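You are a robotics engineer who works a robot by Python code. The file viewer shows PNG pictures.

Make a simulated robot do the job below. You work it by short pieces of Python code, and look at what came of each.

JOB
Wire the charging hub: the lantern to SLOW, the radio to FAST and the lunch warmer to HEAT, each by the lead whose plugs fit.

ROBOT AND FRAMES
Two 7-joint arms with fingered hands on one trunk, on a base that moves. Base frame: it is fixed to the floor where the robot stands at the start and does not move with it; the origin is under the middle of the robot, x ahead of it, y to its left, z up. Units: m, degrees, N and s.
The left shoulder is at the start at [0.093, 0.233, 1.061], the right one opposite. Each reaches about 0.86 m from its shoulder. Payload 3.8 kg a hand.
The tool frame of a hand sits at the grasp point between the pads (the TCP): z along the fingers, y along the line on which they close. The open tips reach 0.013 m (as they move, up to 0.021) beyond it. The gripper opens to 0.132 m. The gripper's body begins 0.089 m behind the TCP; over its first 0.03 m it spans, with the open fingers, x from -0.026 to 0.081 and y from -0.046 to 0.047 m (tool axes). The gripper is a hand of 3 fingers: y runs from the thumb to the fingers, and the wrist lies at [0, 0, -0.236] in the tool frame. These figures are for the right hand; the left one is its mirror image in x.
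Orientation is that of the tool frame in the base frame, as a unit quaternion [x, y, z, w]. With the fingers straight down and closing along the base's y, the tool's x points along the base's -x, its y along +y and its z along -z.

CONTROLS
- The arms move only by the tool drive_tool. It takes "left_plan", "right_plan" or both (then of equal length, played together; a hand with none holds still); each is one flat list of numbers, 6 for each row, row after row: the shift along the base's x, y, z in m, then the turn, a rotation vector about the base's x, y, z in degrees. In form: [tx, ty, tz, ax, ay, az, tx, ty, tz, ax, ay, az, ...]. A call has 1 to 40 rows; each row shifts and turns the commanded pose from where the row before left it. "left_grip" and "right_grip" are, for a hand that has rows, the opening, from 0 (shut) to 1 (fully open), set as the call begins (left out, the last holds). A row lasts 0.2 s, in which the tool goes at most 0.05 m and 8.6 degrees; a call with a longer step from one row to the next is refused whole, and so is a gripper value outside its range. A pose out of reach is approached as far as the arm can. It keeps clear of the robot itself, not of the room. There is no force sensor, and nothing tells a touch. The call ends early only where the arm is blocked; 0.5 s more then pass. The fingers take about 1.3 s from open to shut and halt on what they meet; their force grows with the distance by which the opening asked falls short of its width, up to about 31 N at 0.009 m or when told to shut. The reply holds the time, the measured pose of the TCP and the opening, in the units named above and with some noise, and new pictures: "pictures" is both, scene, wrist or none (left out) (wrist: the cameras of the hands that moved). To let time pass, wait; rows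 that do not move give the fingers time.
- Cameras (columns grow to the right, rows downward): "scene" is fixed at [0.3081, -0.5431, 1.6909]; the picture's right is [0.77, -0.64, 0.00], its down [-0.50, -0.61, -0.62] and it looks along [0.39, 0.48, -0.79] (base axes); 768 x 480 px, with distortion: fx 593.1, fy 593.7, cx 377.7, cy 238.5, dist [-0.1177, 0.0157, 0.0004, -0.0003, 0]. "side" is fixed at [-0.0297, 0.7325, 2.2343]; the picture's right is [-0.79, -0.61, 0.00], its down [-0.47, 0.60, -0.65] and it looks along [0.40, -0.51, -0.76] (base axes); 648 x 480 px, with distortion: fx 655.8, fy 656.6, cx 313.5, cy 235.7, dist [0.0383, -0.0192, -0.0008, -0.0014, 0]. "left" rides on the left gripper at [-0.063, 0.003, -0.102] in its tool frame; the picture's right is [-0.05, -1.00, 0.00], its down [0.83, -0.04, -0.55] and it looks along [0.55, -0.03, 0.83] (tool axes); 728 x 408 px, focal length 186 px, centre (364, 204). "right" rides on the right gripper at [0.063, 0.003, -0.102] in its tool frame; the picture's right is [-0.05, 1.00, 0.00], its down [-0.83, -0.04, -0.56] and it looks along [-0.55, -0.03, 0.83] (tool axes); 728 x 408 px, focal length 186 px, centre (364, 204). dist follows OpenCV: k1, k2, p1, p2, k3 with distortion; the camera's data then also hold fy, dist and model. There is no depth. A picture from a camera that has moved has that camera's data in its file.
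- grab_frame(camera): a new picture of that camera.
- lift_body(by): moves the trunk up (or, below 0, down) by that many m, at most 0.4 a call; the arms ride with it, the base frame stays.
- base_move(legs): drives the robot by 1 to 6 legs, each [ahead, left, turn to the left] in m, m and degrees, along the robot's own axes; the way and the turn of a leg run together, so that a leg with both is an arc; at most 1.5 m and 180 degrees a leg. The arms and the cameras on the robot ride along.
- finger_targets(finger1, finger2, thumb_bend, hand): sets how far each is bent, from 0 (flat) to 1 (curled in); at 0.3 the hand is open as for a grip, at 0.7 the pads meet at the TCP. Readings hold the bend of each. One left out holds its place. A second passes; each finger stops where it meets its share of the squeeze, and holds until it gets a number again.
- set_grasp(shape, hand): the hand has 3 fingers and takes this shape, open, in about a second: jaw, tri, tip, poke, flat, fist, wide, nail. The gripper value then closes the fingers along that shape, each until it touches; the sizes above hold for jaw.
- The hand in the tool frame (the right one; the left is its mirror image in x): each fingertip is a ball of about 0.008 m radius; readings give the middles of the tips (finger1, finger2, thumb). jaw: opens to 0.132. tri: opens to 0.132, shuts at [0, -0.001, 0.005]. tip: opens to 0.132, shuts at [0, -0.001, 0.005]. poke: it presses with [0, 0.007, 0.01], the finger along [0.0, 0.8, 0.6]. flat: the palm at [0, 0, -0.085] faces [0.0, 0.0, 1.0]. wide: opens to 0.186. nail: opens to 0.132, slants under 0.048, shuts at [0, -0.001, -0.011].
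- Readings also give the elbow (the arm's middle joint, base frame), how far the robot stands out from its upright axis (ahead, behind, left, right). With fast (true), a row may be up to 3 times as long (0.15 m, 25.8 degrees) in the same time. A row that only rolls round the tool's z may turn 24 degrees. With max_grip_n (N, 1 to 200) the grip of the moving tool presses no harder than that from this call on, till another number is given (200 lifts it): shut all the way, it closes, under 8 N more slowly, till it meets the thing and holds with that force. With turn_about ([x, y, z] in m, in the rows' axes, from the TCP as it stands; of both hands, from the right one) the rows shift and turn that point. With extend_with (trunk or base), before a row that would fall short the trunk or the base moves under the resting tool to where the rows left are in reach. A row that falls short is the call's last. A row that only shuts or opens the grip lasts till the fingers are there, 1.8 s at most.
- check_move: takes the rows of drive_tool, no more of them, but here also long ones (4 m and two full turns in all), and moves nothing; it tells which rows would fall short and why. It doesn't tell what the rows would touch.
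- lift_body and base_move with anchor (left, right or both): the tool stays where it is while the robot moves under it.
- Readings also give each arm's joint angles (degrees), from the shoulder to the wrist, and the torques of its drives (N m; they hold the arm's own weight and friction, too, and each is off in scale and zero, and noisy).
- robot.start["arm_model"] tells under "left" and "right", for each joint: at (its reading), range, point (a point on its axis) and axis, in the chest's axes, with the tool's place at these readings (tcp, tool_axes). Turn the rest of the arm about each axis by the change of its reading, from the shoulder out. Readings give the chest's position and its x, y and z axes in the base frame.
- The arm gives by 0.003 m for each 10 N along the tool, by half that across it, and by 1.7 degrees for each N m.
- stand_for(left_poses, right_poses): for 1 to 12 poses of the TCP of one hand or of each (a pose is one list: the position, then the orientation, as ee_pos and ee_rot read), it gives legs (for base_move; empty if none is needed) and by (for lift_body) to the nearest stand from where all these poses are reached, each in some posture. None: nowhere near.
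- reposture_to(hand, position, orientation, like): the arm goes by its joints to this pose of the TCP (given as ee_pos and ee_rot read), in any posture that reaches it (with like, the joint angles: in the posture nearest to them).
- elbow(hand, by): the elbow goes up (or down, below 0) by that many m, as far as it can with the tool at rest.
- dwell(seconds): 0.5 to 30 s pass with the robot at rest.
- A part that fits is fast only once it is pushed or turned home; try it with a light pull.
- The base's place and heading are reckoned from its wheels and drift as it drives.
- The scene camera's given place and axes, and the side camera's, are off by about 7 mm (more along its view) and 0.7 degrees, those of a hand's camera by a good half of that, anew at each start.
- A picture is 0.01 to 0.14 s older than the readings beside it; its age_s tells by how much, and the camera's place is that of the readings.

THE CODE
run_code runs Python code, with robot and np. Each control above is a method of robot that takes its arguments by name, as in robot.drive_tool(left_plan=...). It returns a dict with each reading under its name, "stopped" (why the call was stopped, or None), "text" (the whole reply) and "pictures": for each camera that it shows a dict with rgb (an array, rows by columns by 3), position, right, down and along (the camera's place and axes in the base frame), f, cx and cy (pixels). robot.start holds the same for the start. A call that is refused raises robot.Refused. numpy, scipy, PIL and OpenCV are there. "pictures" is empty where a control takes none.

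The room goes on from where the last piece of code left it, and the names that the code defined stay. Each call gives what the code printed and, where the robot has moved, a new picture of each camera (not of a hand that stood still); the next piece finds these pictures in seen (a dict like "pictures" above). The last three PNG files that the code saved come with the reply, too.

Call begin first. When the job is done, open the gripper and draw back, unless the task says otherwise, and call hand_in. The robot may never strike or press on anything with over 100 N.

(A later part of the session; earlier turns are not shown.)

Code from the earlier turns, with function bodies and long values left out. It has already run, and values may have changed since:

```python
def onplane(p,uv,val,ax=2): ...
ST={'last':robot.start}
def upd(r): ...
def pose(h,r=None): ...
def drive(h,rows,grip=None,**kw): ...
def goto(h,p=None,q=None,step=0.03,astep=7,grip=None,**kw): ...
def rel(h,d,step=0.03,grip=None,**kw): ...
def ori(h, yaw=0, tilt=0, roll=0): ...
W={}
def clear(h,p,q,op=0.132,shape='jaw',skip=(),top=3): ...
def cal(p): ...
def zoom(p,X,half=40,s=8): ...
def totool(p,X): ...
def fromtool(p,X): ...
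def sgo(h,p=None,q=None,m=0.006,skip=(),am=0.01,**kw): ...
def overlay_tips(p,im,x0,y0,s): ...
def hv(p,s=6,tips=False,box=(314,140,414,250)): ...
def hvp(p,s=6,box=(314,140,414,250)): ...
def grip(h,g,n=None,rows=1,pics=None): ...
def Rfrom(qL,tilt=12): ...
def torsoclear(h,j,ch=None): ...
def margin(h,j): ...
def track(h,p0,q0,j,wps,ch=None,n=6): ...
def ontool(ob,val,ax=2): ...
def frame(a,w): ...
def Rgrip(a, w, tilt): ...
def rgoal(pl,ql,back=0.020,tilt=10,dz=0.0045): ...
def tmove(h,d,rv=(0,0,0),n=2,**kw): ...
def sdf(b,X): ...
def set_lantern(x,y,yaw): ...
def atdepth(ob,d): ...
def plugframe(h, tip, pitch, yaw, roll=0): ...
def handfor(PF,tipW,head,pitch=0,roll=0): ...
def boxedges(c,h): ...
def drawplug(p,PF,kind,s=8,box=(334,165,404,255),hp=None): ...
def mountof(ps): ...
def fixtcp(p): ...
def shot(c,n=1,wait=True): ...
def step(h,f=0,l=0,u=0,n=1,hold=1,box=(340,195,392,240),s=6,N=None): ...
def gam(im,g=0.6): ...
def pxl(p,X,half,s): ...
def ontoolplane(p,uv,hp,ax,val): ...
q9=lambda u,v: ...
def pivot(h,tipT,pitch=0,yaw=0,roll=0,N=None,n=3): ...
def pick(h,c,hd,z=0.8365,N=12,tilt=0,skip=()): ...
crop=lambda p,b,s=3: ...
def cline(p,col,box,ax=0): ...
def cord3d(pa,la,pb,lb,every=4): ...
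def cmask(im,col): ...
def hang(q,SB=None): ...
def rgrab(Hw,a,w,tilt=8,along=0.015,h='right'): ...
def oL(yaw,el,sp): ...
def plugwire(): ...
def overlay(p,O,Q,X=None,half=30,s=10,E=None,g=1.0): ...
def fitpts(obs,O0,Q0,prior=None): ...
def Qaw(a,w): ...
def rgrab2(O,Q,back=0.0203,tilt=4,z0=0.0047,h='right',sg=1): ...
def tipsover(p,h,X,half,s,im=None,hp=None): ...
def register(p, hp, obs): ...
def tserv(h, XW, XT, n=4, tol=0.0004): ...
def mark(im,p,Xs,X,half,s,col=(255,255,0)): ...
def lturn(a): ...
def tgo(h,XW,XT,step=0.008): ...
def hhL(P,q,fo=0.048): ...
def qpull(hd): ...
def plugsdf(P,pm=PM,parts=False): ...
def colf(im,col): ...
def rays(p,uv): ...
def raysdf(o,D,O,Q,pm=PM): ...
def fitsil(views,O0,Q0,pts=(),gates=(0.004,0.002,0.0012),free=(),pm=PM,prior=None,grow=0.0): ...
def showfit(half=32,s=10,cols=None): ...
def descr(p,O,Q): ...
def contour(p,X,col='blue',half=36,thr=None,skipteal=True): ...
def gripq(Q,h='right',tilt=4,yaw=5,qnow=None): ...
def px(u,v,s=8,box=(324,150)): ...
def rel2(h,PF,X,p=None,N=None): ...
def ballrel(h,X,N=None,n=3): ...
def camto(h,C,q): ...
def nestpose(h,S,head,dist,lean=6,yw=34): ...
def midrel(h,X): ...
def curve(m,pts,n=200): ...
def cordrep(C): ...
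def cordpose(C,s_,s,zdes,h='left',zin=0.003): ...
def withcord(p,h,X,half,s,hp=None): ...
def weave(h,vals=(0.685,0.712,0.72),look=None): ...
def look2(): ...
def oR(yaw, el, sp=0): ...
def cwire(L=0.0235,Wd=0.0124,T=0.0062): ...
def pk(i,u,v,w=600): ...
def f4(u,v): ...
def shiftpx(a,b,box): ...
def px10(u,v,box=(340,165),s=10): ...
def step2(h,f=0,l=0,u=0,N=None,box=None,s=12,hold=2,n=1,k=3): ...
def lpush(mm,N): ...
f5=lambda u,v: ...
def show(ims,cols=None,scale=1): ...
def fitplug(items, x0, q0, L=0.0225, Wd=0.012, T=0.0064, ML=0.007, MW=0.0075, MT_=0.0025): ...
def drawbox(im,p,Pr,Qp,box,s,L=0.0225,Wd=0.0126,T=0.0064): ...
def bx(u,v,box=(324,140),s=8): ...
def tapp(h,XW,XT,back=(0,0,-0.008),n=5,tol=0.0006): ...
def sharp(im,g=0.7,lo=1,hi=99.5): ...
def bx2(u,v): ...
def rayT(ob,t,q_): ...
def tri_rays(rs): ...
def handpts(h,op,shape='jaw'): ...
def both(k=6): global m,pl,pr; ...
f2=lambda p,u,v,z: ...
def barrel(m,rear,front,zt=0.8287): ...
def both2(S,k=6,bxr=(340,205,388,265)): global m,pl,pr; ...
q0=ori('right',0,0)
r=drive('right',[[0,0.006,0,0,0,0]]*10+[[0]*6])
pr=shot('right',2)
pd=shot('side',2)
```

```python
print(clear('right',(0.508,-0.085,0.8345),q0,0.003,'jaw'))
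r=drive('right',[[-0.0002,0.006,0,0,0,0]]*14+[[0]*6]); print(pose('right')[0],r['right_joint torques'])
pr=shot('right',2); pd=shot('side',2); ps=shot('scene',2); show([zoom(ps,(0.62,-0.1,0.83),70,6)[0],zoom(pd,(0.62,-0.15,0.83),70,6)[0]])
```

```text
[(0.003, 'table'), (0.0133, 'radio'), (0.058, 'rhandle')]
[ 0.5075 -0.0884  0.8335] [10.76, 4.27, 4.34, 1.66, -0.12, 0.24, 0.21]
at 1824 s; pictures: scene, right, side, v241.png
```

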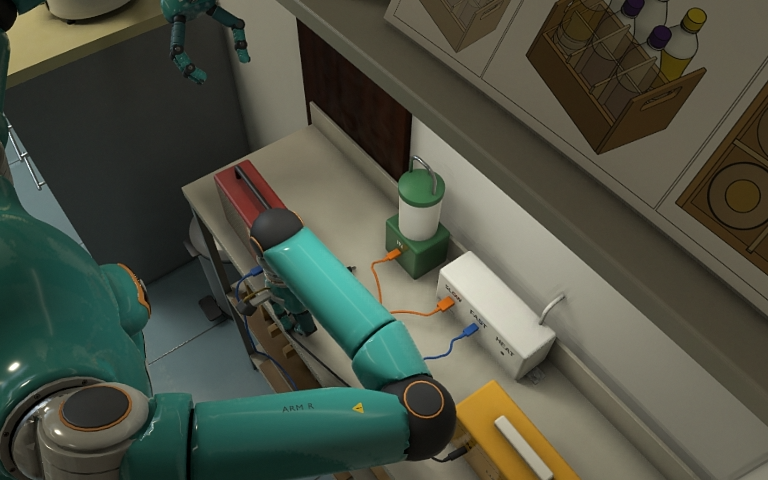

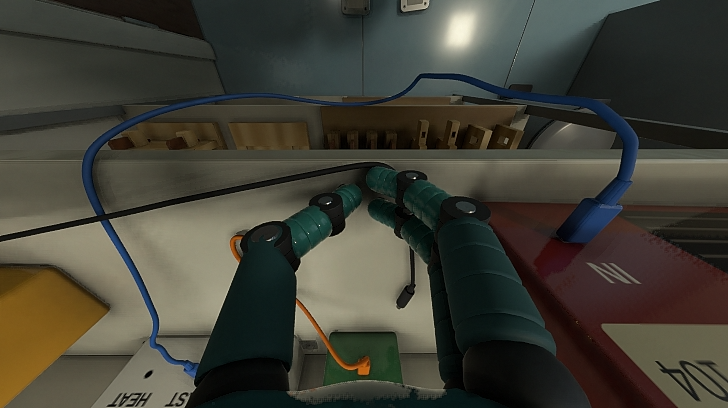

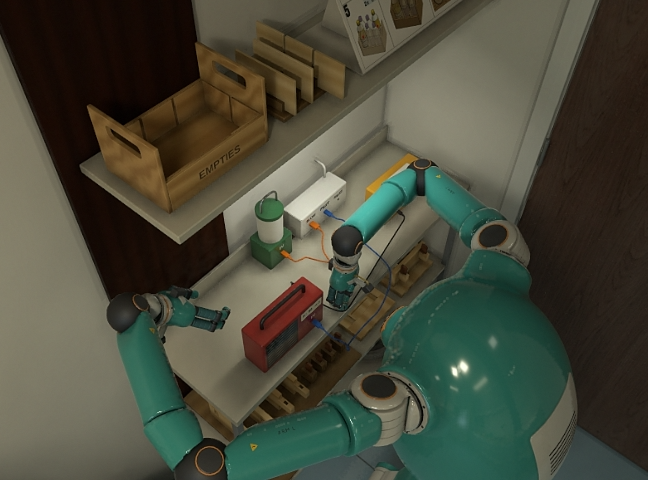

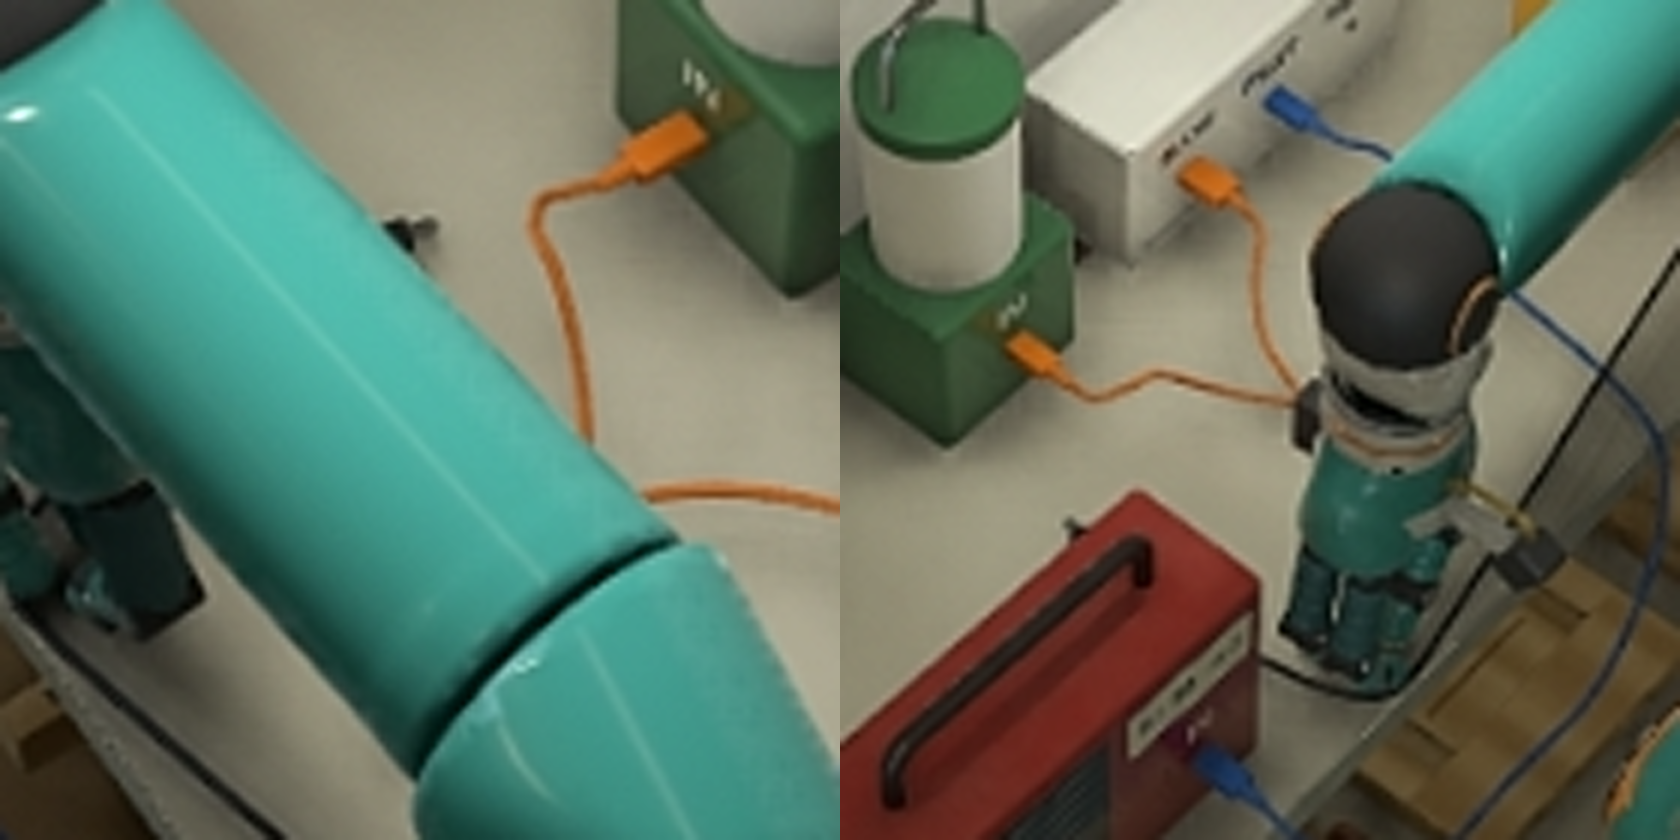

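```python
drive('right',[[0.004,-0.006,0.001,0,0,0]]*3); rel('right',(0,0,0.05))
upd(robot.set_grasp(shape='nail',hand='right')) if False else None
sgo('right',(0.60,-0.11,0.93),q0,grip=0.3,max_grip_n=5)
sgo('right',(0.63,-0.10,0.90),q0)
pr=shot('right',3); show([pr['rgb']],scale=2)
```

```text
at 1828 s; pictures: scene, right, side, v242.png
```

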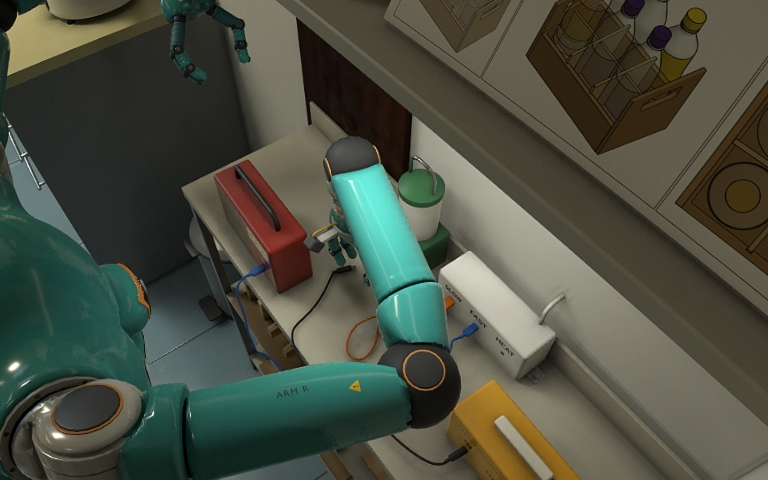

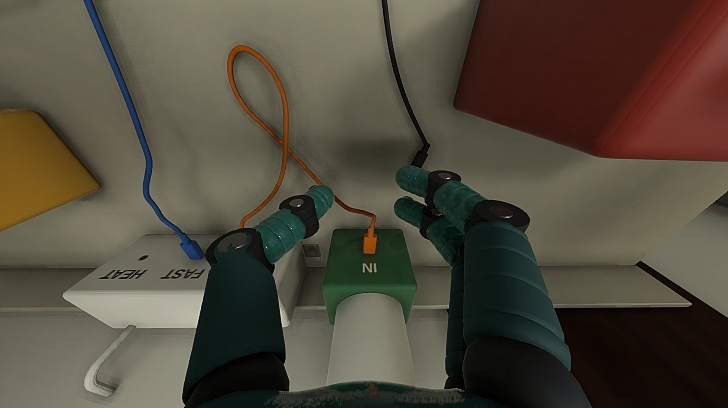

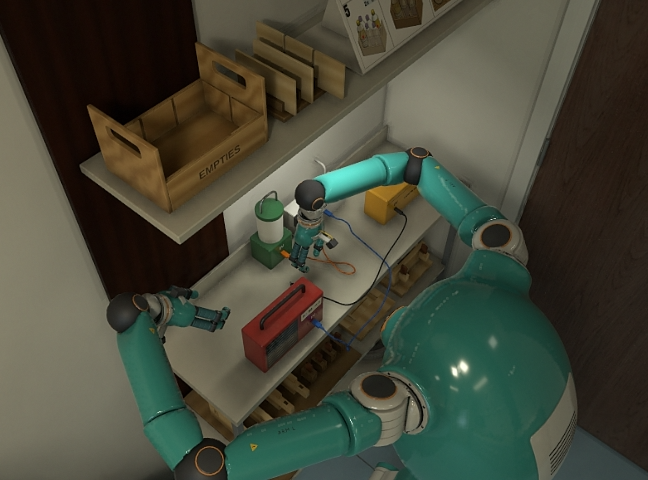

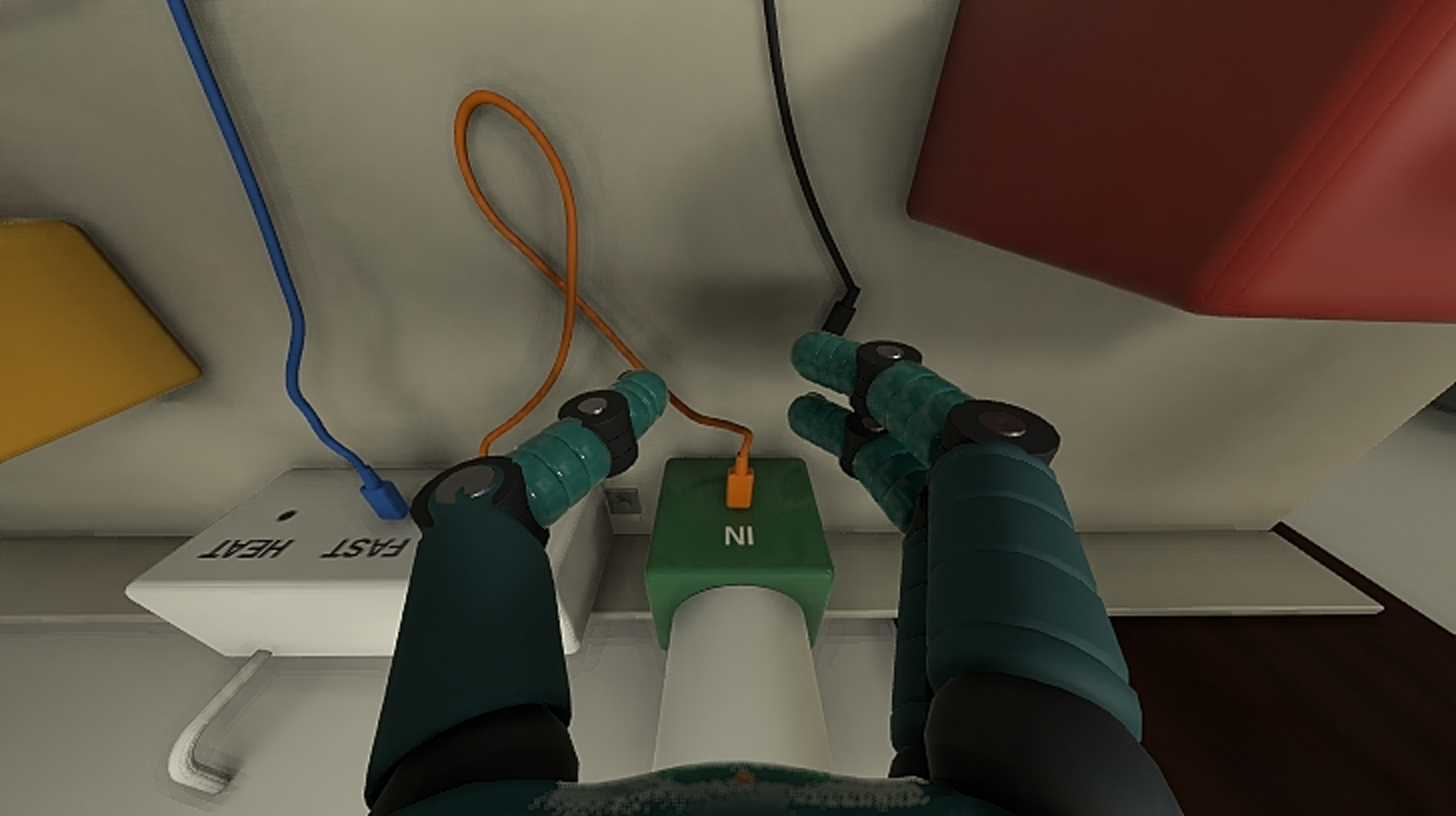

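```python
sgo('right',(0.63,-0.10,0.90),q0,grip=0.6); upd(robot.dwell(seconds=0.6))
pr=shot('right',4); im,m=zoom(pr,(418,160),25,18); show([sharp(im)])
```

```text
at 1830 s; pictures: scene, right, side, v243.png
```

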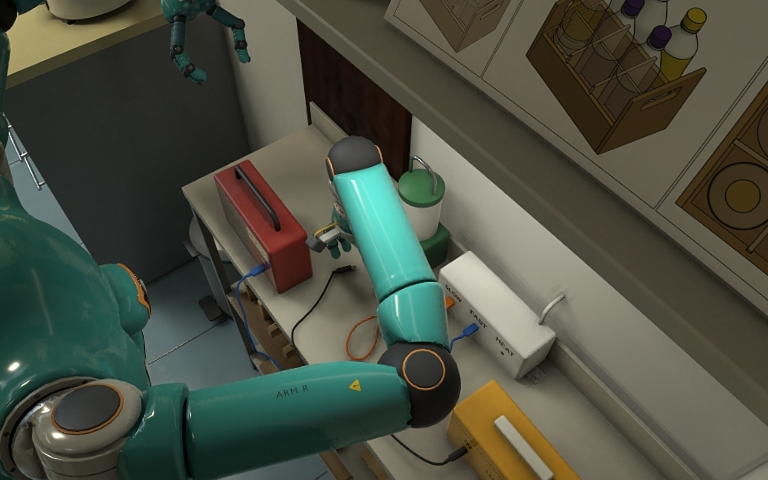

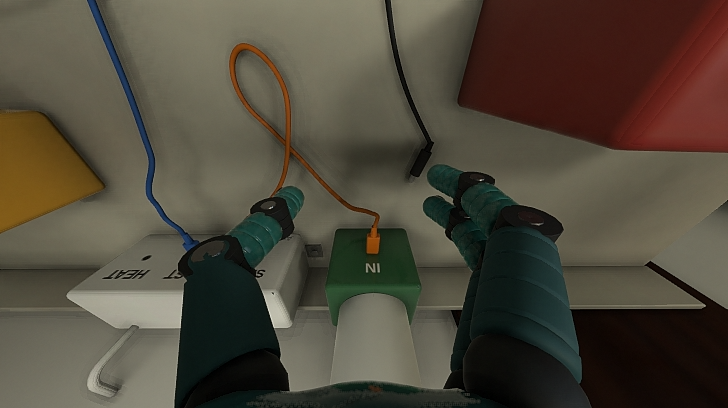

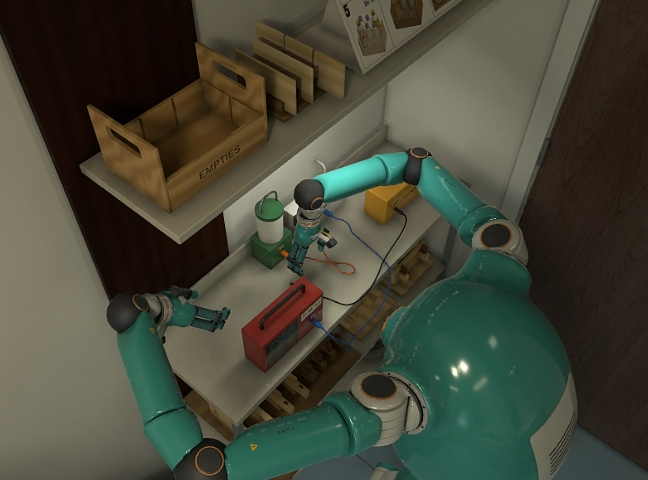

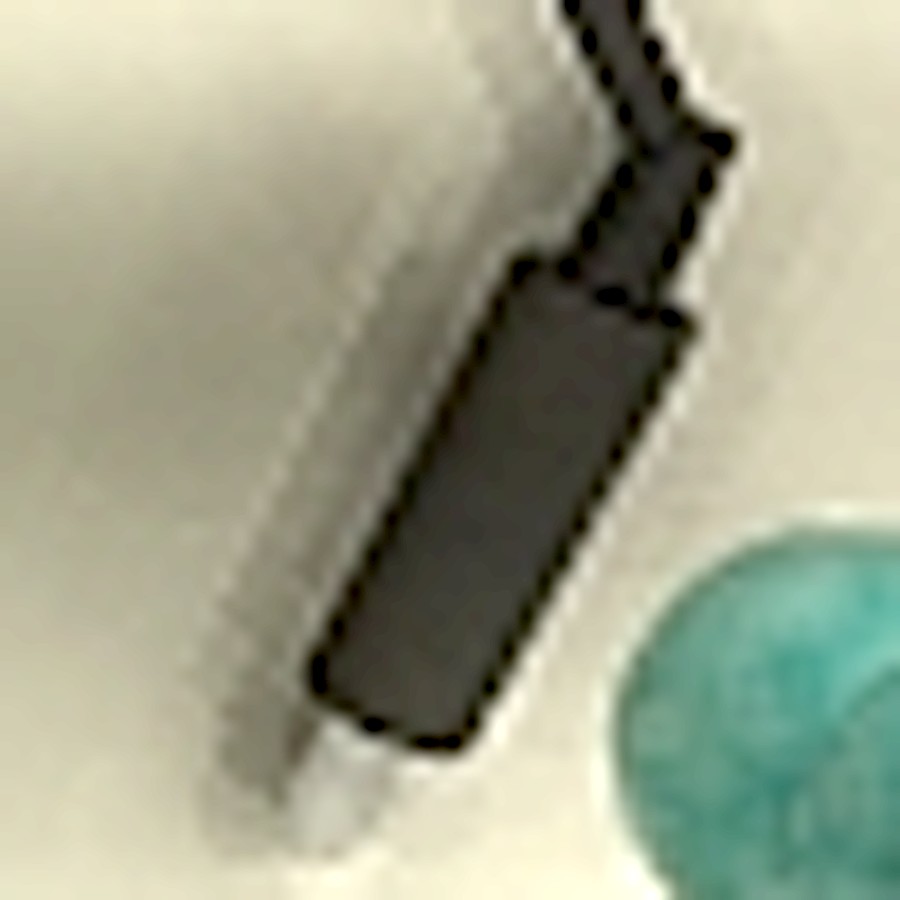

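```python
r_,f_,hd=barrel(m,(607,285),(385,705),zt=0.8237)
pc=cal(pr); print('radio corner',onplane(pc,(457,105),0.8185), 'top', onplane(pc,(612,148),0.946))
d=np.array([np.cos(np.radians(hd)),np.sin(np.radians(hd)),0])
for back in (0.016,0.020):
    T=f_-d*back; T[2]=0.818
    print(T,clear('right',T,ori('right',hd,0),0.0205,'nail',skip=('table',)))
for T,h_ in [((0.62,-0.09,0.818),-10),((0.61,-0.095,0.818),-20),((0.60,-0.10,0.818),-20),((0.59,-0.10,0.818),0),((0.62,-0.075,0.818),-20),((0.62,-0.075,0.818),-5)]:
    print(T,h_,clear('right',T,ori('right',h_,0),0.0205,'nail',skip=('table',)))
```

```text
[ 0.6258 -0.0428  0.8237] [ 0.6495 -0.0521  0.8237] 0.0254 -21.4
radio corner [ 0.5891 -0.0201  0.8185] top [ 0.5867 -0.0292  0.946 ]
[ 0.6346 -0.0463  0.818 ] [(-0.0342, 'radio'), (0.0067, 'rhandle'), (0.0485, 'lbase')]
[ 0.6309 -0.0448  0.818 ] [(-0.0354, 'radio'), (0.0042, 'rhandle'), (0.052, 'lbase')]
(0.62, -0.09, 0.818) -10 [(0.0143, 'radio'), (0.0556, 'ltop'), (0.0594, 'lbase')]
(0.61, -0.095, 0.818) -20 [(0.0161, 'radio'), (0.0551, 'rhandle'), (0.0653, 'ltop')]
(0.6, -0.1, 0.818) -20 [(0.0093, 'radio'), (0.0609, 'rhandle'), (0.0751, 'ltop')]
(0.59, -0.1, 0.818) 0 [(0.0025, 'radio'), (0.0625, 'rhandle'), (0.085, 'ltop')]
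(0.62, -0.075, 0.818) -20 [(-0.0029, 'radio'), (0.0345, 'rhandle'), (0.0573, 'ltop')]
(0.62, -0.075, 0.818) -5 [(0.0073, 'radio'), (0.051, 'rhandle'), (0.0573, 'ltop')]
at 1830 s; pictures: none, as the robot has not moved
```

```python
print(W['radio'])
for T in [(0.638,-0.048),(0.642,-0.052),(0.642,-0.058)]:
  for h_ in (0,10,20,30):
    for tl,rl in ((0,0),(-15,0),(0,12)):
        print(T,h_,tl,rl,clear('right',(T[0],T[1],0.833),ori('right',h_,tl,rl),0.04,'jaw',skip=('table',),top=2))
```

```text
(array([0.5647, 0.0831, 0.887 ]), array([0.036, 0.107, 0.06 ]), -4.4)
(0.638, -0.048) 0 0 0 [(-0.0088, 'radio'), (0.0289, 'rhandle')]
(0.638, -0.048) 0 -15 0 [(-0.0031, 'radio'), (0.0025, 'ltop')]
(0.638, -0.048) 0 0 12 [(0.0142, 'radio'), (0.0395, 'ltop')]
(0.638, -0.048) 10 0 0 [(0.0029, 'radio'), (0.0404, 'rhandle')]
(0.638, -0.048) 10 -15 0 [(0.0005, 'radio'), (0.0086, 'ltop')]
(0.638, -0.048) 10 0 12 [(0.0139, 'radio'), (0.0323, 'ltop')]
(0.638, -0.048) 20 0 0 [(0.004, 'radio'), (0.0439, 'rhandle')]
(0.638, -0.048) 20 -15 0 [(0.0057, 'radio'), (0.0163, 'ltop')]
(0.638, -0.048) 20 0 12 [(0.0082, 'radio'), (0.0254, 'ltop')]
(0.638, -0.048) 30 0 0 [(-0.0024, 'radio'), (0.0425, 'rhandle')]
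(0.638, -0.048) 30 -15 0 [(0.0073, 'radio'), (0.0223, 'ltop')]
(0.638, -0.048) 30 0 12 [(0.0033, 'radio'), (0.0193, 'ltop')]
(0.642, -0.052) 0 0 0 [(-0.0052, 'radio'), (0.0334, 'rhandle')]
(0.642, -0.052) 0 -15 0 [(-0.0026, 'ltop'), (0.0019, 'radio')]
(0.642, -0.052) 0 0 12 [(0.0179, 'radio'), (0.0353, 'ltop')]
(0.642, -0.052) 10 0 0 [(0.0065, 'radio'), (0.0446, 'ltop')]
(0.642, -0.052) 10 -15 0 [(0.0034, 'ltop'), (0.0055, 'radio')]
(0.642, -0.052) 10 0 12 [(0.0182, 'radio'), (0.0281, 'ltop')]
(0.642, -0.052) 20 0 0 [(0.0083, 'radio'), (0.0446, 'ltop')]
(0.642, -0.052) 20 -15 0 [(0.0106, 'radio'), (0.0108, 'ltop')]
(0.642, -0.052) 20 0 12 [(0.0125, 'radio'), (0.0212, 'ltop')]
(0.642, -0.052) 30 0 0 [(0.0019, 'radio'), (0.0422, 'ltop')]
(0.642, -0.052) 30 -15 0 [(0.0116, 'radio'), (0.0167, 'ltop')]
(0.642, -0.052) 30 0 12 [(0.0076, 'radio'), (0.0149, 'ltop')]
(0.642, -0.058) 0 0 0 [(0.0008, 'radio'), (0.0393, 'rhandle')]
(0.642, -0.058) 0 -15 0 [(-0.0058, 'ltop'), (0.0049, 'lhandle')]
(0.642, -0.058) 0 0 12 [(0.0239, 'radio'), (0.0345, 'ltop')]
(0.642, -0.058) 10 0 0 [(0.0125, 'radio'), (0.0425, 'ltop')]
(0.642, -0.058) 10 -15 0 [(-0.0002, 'ltop'), (0.0086, 'lhandle')]
(0.642, -0.058) 10 0 12 [(0.0186, 'radio'), (0.028, 'ltop')]
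(0.642, -0.058) 20 0 0 [(0.0087, 'radio'), (0.0425, 'ltop')]
(0.642, -0.058) 20 -15 0 [(0.0069, 'ltop'), (0.0154, 'lhandle')]
(0.642, -0.058) 20 0 12 [(0.0129, 'radio'), (0.0209, 'ltop')]
(0.642, -0.058) 30 0 0 [(0.0023, 'radio'), (0.0408, 'ltop')]
(0.642, -0.058) 30 -15 0 [(0.012, 'radio'), (0.0134, 'ltop')]
(0.642, -0.058) 30 0 12 [(0.0082, 'radio'), (0.0145, 'ltop')]
at 1830 s; pictures: none, as the robot has not moved
```

```python
qF=ori('right',5,0,7); T=np.array([0.639,-0.050,0.8345])
print(clear('right',T,qF,0.032,'jaw'),clear('right',T+[0,0,0.03],qF,0.032,'jaw'))
sgo('right',T+[0.002,-0.005,0.04],qF,grip=0.24)
sgo('right',T+[0,0,0.012],qF,step=0.008)
pr=shot('right',3); print(pose('right')[0]); show([sharp(hv(pr,8,box=(314,150,414,250)))])
```

```text
[(0.0001, 'table'), (0.0122, 'radio'), (0.0391, 'ltop')] [(0.0177, 'radio'), (0.0301, 'table'), (0.0415, 'ltop')]
goto err right [ 0.0025 -0.0017  0.0002] 0.14573720863529402
[ 0.6416 -0.0519  0.8468]
at 1832 s; pictures: scene, right, side, v244.png
```

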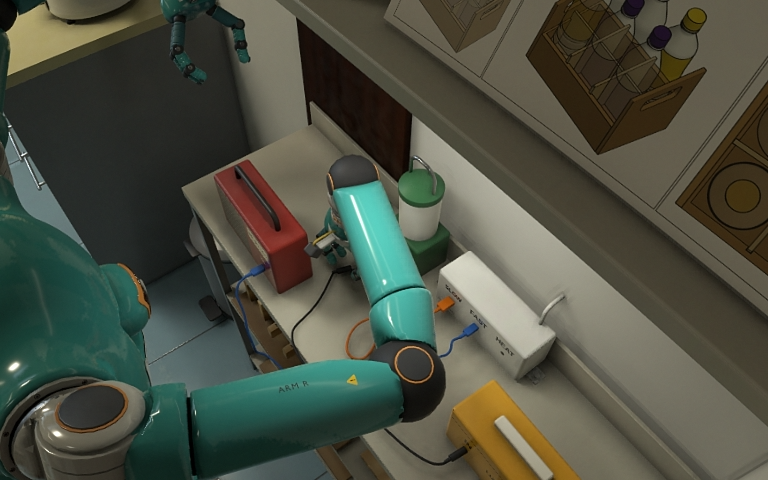

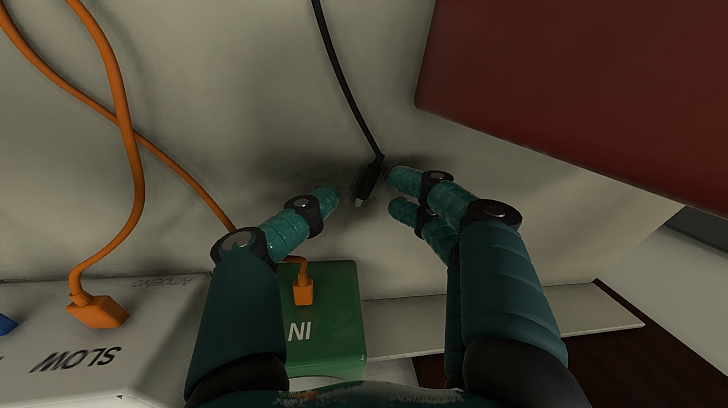

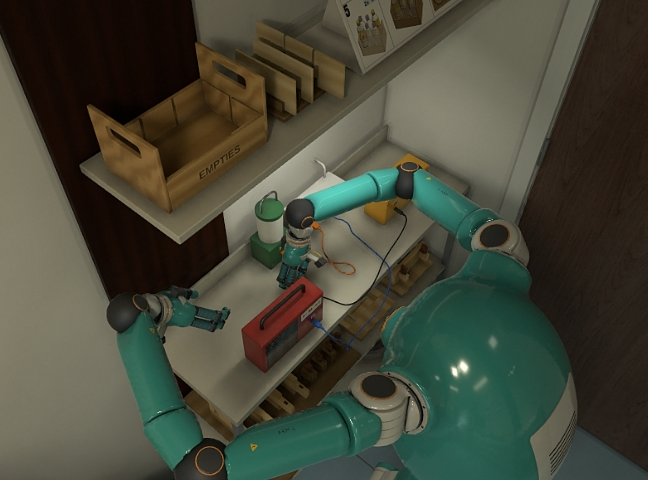

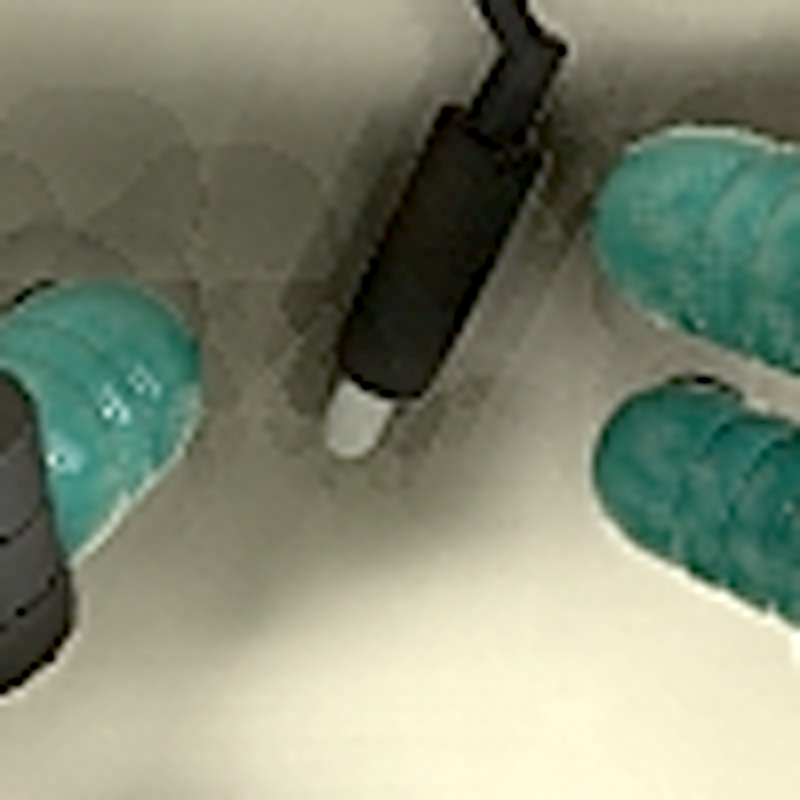

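```python
goto('right',T+[-0.001,0,0.001],qF,step=0.005)
grip('right',0.10,3)
pr0=shot('right',2)
goto('right',(0.634,-0.072,0.8332),ori('right',0,0,2),step=0.004,astep=2)
goto('right',(0.622,-0.094,0.8328),ori('right',-4,0,0),step=0.004,astep=2)
print(pose('right')[0],ST['last']['right_joint torques'])
pr=shot('right',3); show([sharp(hv(pr0,8,box=(314,150,414,250))),sharp(hv(pr,8,box=(314,150,414,250)))])
```

```text
goto err right [-0.0029  0.0004  0.0016] 0.09722203758367266
grip 0.0143 [[0.0111, 0.013, 0.005], [-0.0119, 0.0155, 0.0054], [-0.0003, -0.0149, 0.0043]] [0.66, 0.66, 0.66]
goto err right [0.0027 0.0009 0.0012] 0.12587722708580362
[ 0.6211 -0.0945  0.8339] [8.51, 6.29, 2.39, 1.02, 0.09, -0.48, 0.14]
at 1841 s; pictures: scene, right, side, v245.png
```

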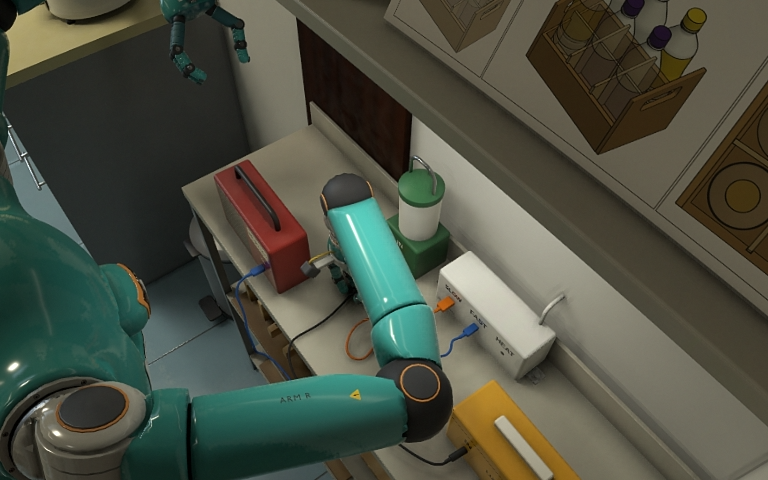

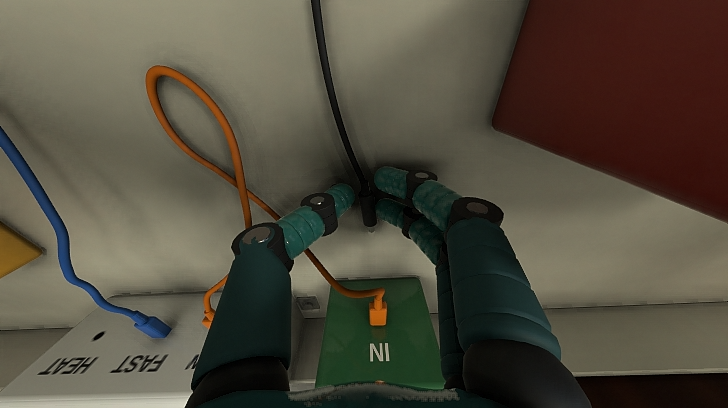

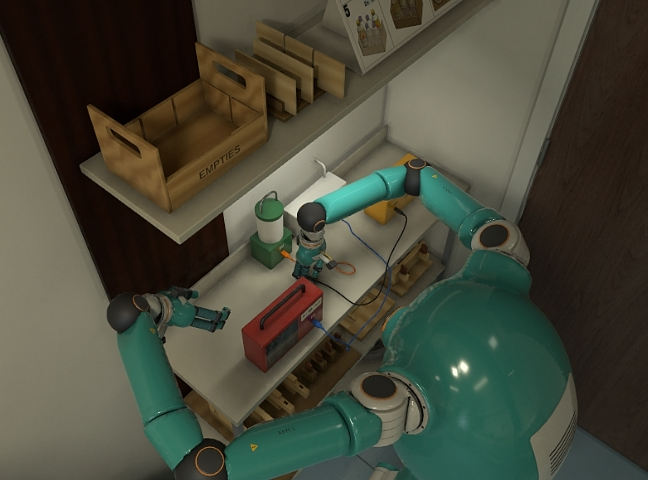

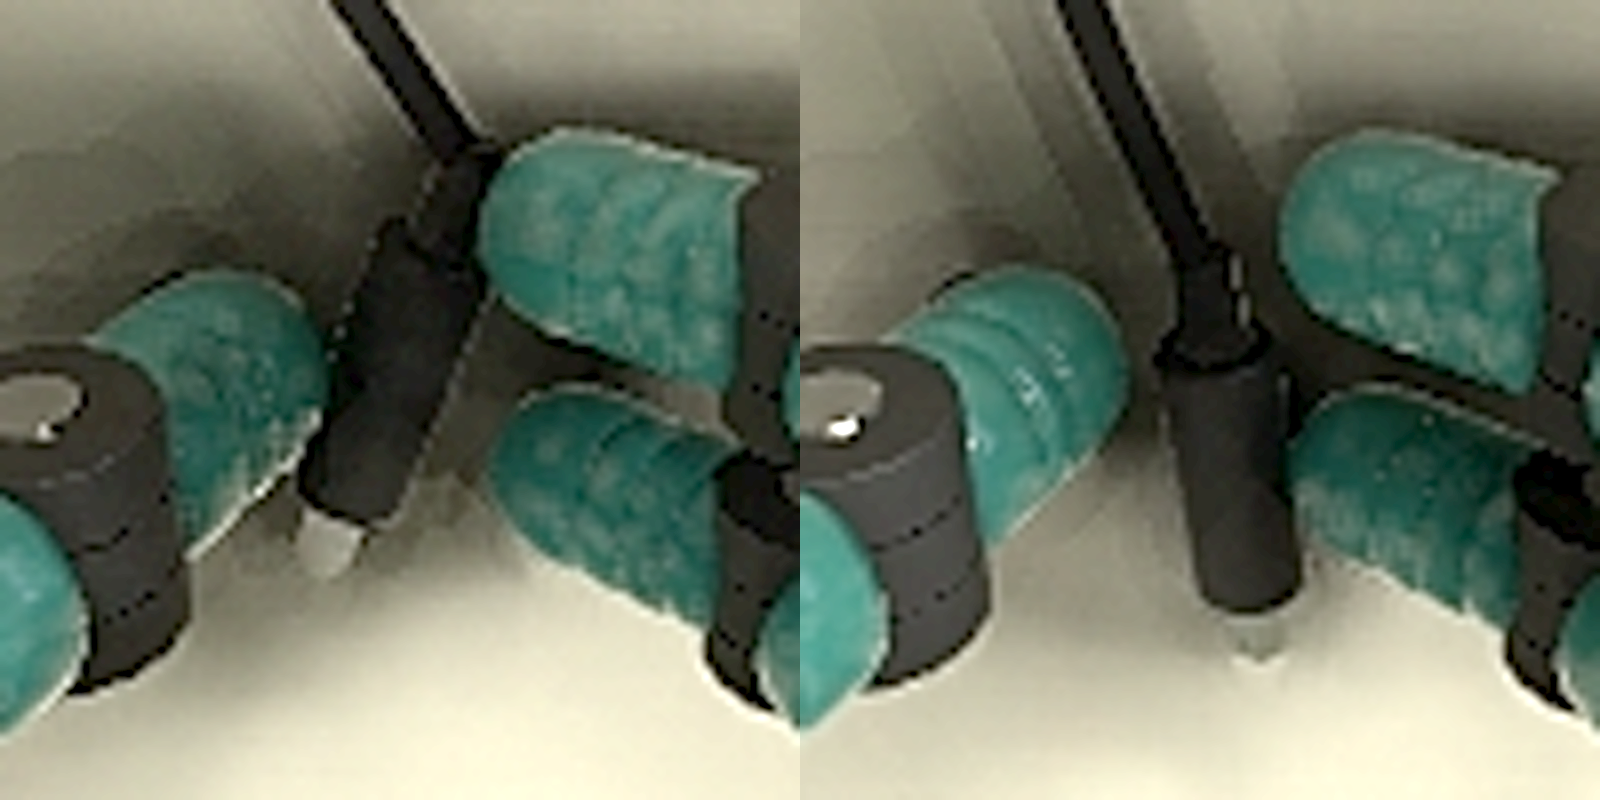

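```python
grip('right',0.25,5); rel('right',(0,0,0.05))
sgo('right',(0.63,-0.125,0.91),q0)
upd(robot.set_grasp(shape='nail',hand='right')); grip('right',0.2,5)
sgo('right',(0.635,-0.092,0.86),q0,step=0.01)
pr=shot('right',4); im,m=zoom(pr,(0.638,-0.09,0.824),30,15); show([pr['rgb'],sharp(im)])
```

```text
grip 0.0321 [[0.0126, 0.0217, 0.0039], [-0.0126, 0.0217, 0.0041], [-0.0005, -0.0225, 0.0031]] [0.62, 0.62, 0.6]
grip 0.0266 [[0.0118, 0.0215, -0.0111], [-0.0123, 0.0212, -0.0111], [-0.0005, -0.0214, -0.0121]] [0.67, 0.67, 0.51]
goto err right [ 0.0013  0.0007 -0.0044] 0.11459152082900123
at 1851 s; pictures: scene, right, side, v246.png
```

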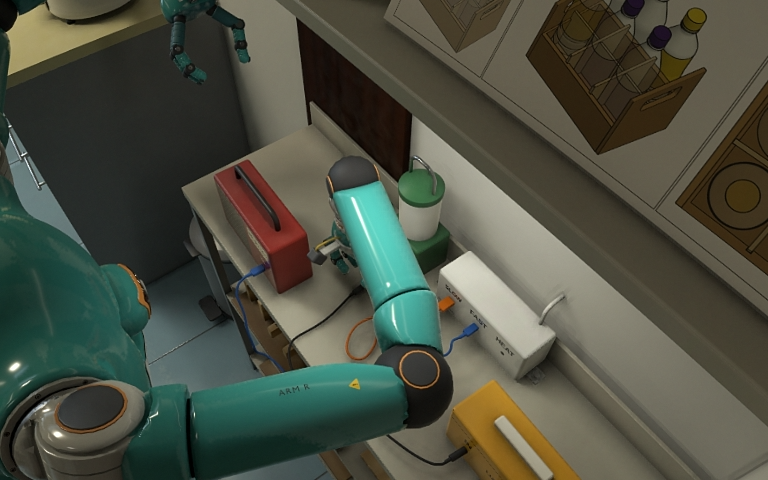

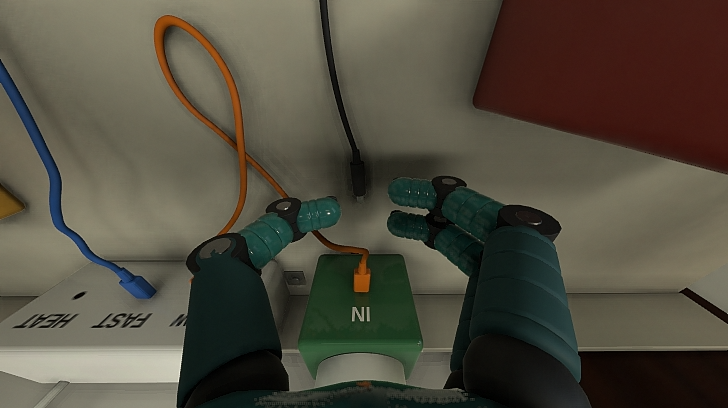

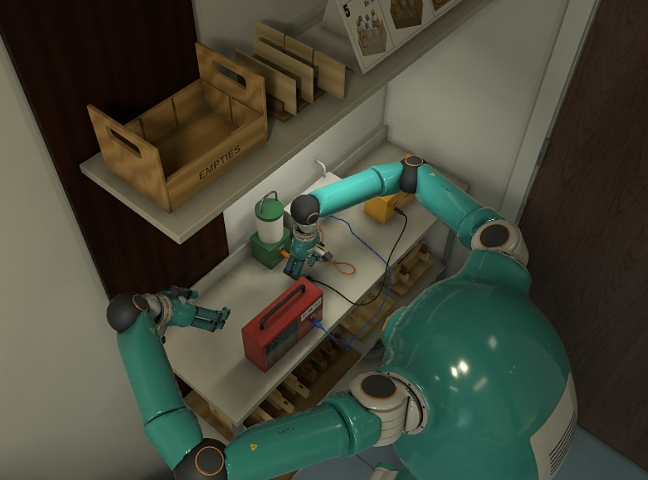

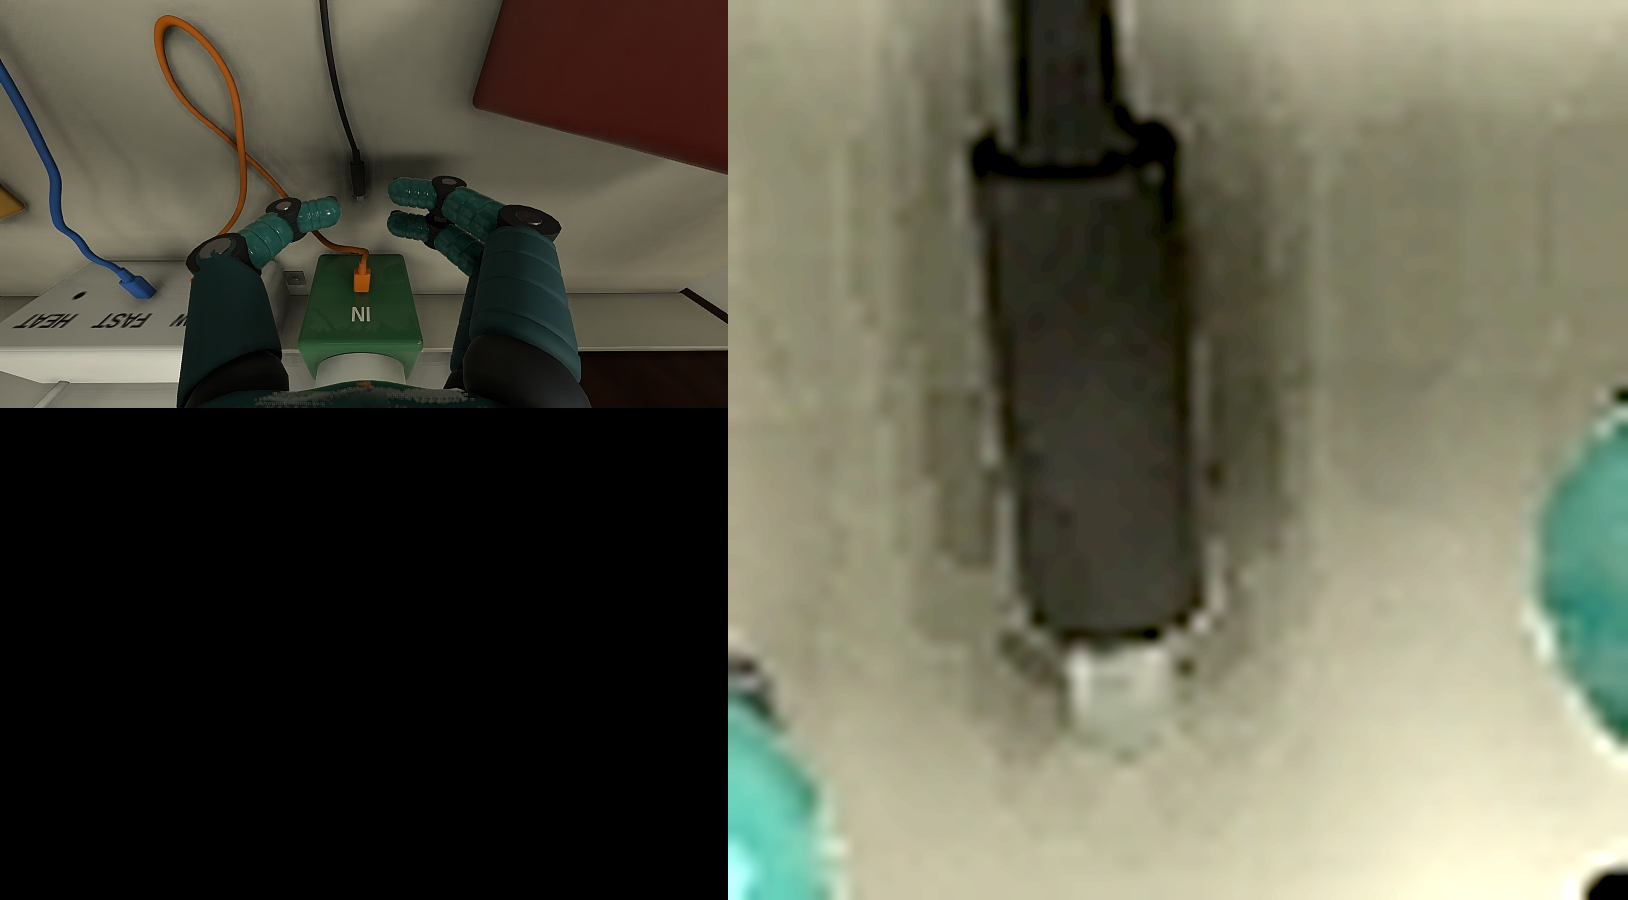

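```python
r_,f_,hd=barrel(m,(347,150),(384,590),zt=0.8237)
d=np.array([np.cos(np.radians(hd)),np.sin(np.radians(hd)),0]); qP=ori('right',hd,0)
T=f_-d*0.0195; T[2]=0.826
print(T,clear('right',T-[0,0,0.008],qP,0.0205,'nail',skip=('table',)))
grip('right',0.155,5)
goto('right',T+[0,0,0.01],qP,step=0.006); goto('right',T,qP,step=0.003)
pr=shot('right',3); print(pose('right')[0],ST['last']['right_joint torques'], totool(pr,f_), totool(pr,r_))
im,m=zoom(pr,(364,200),40,11); show([pr['rgb'],sharp(im)])
```

```text
[ 0.6209 -0.0953  0.8237] [ 0.6459 -0.0949  0.8237] 0.0251 0.8
[ 0.6264 -0.0952  0.826 ] [(0.011, 'radio'), (0.049, 'ltop'), (0.0534, 'lbase')]
grip 0.0196 [[0.0121, 0.0176, -0.0098], [-0.0123, 0.0186, -0.0116], [-0.0004, -0.0193, -0.0118]] [0.7, 0.69, 0.53]
[ 0.6251 -0.095   0.8268] [12.49, 6.31, 4.99, 1.55, -0.13, -0.07, 0.09] [-0.0209 -0.0003  0.0025] [ 0.0042 -0.0002  0.0024]
at 1855 s; pictures: scene, right, side, v247.png
```

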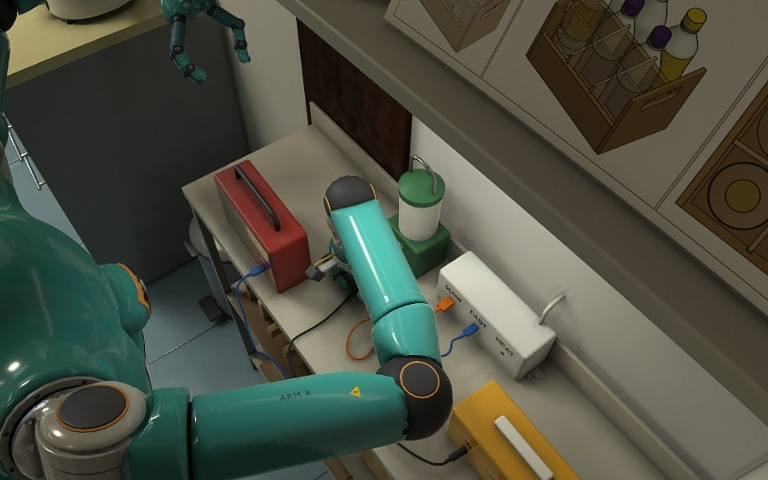

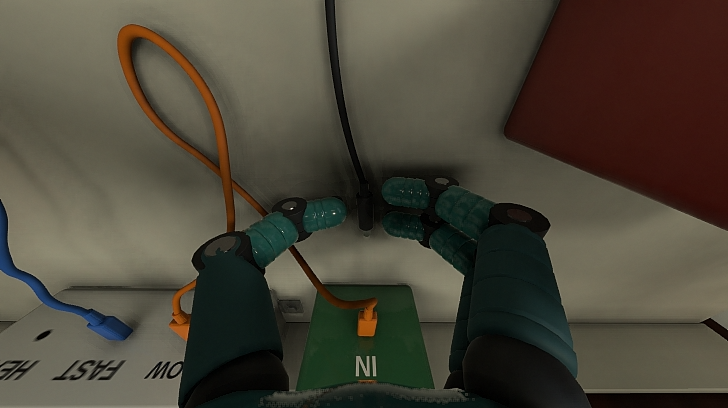

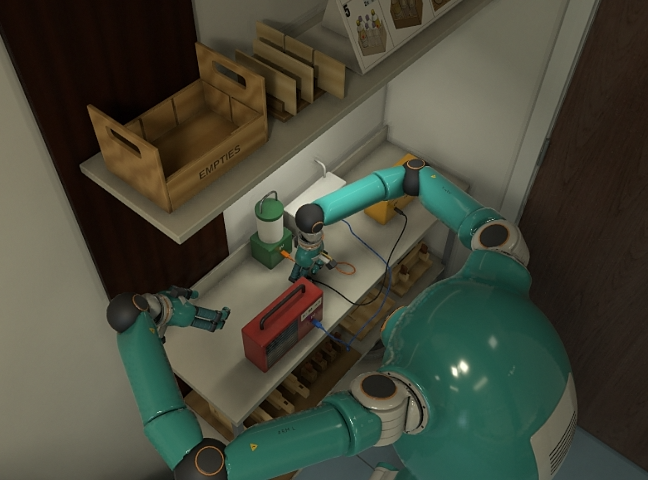

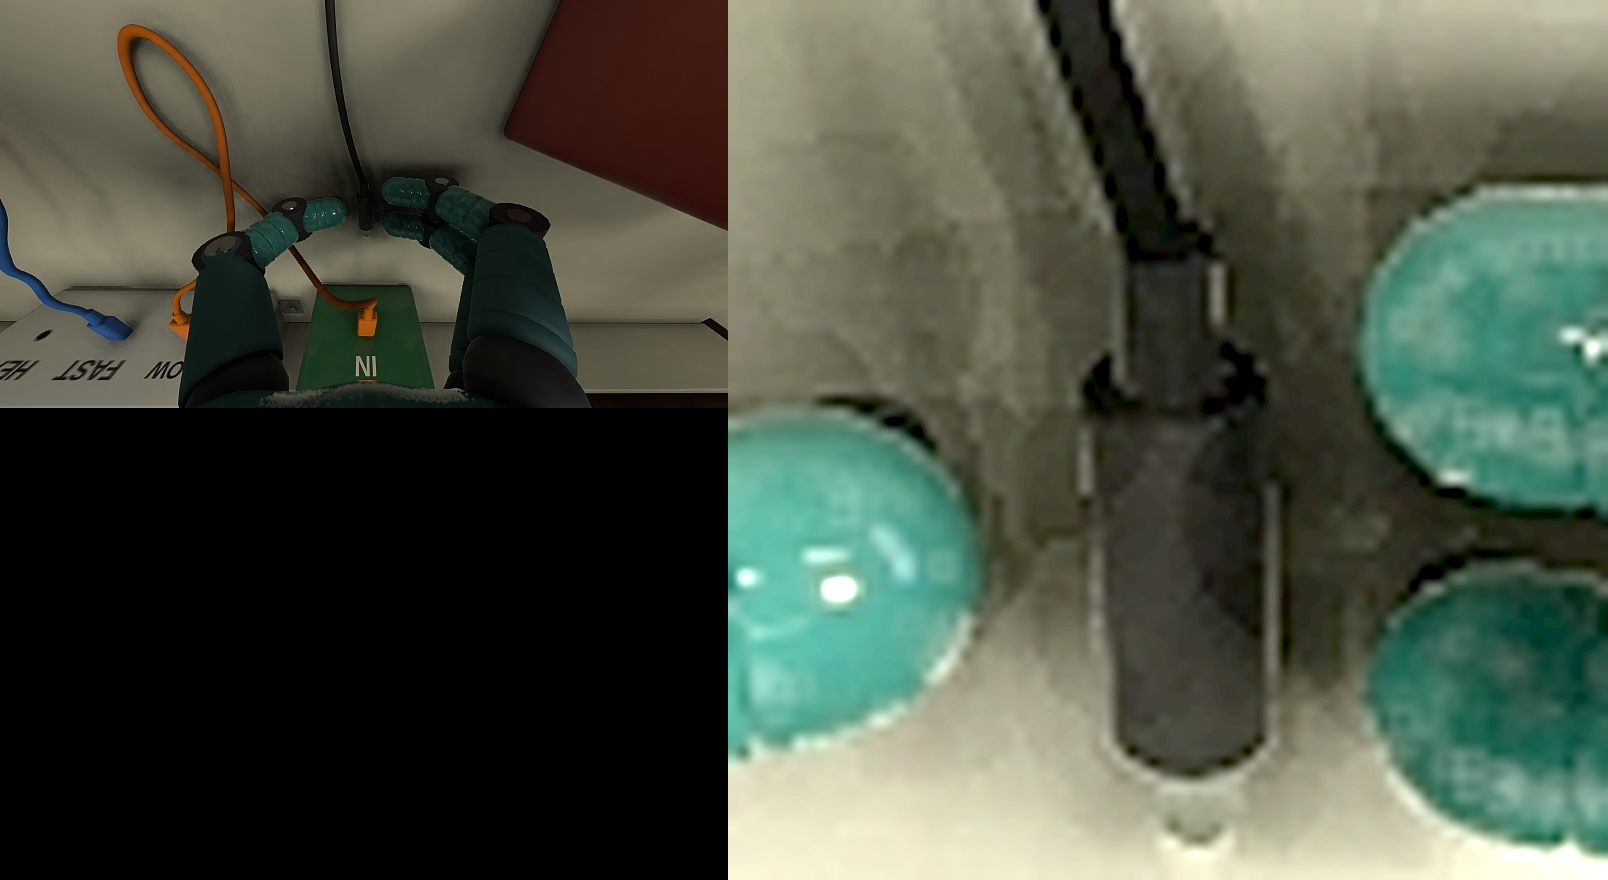

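```python
for dz in (0.003,0.003,0.002,0.0012):
    r=drive('right',[[0.0003,0,-dz,0,0,0],[0]*6]); print(pose('right')[0],r['right_joint torques'])
pr=shot('right',2); im0,m=zoom(pr,(364,205),40,10)
show([sharp(im0)])
```

```text
[ 0.6262 -0.0964  0.8234] [12.23, 5.4, 4.8, 1.61, -0.15, -0.07, 0.12]
[ 0.6273 -0.0946  0.8193] [12.47, 5.62, 4.6, 1.54, -0.19, -0.08, 0.09]
[ 0.6273 -0.0958  0.8188] [12.54, 5.39, 5.06, 1.45, -0.17, -0.07, 0.08]
[ 0.627  -0.0949  0.8174] [11.56, 5.9, 4.42, 1.63, -0.11, -0.13, 0.09]
at 1858 s; pictures: scene, right, side, v248.png
```

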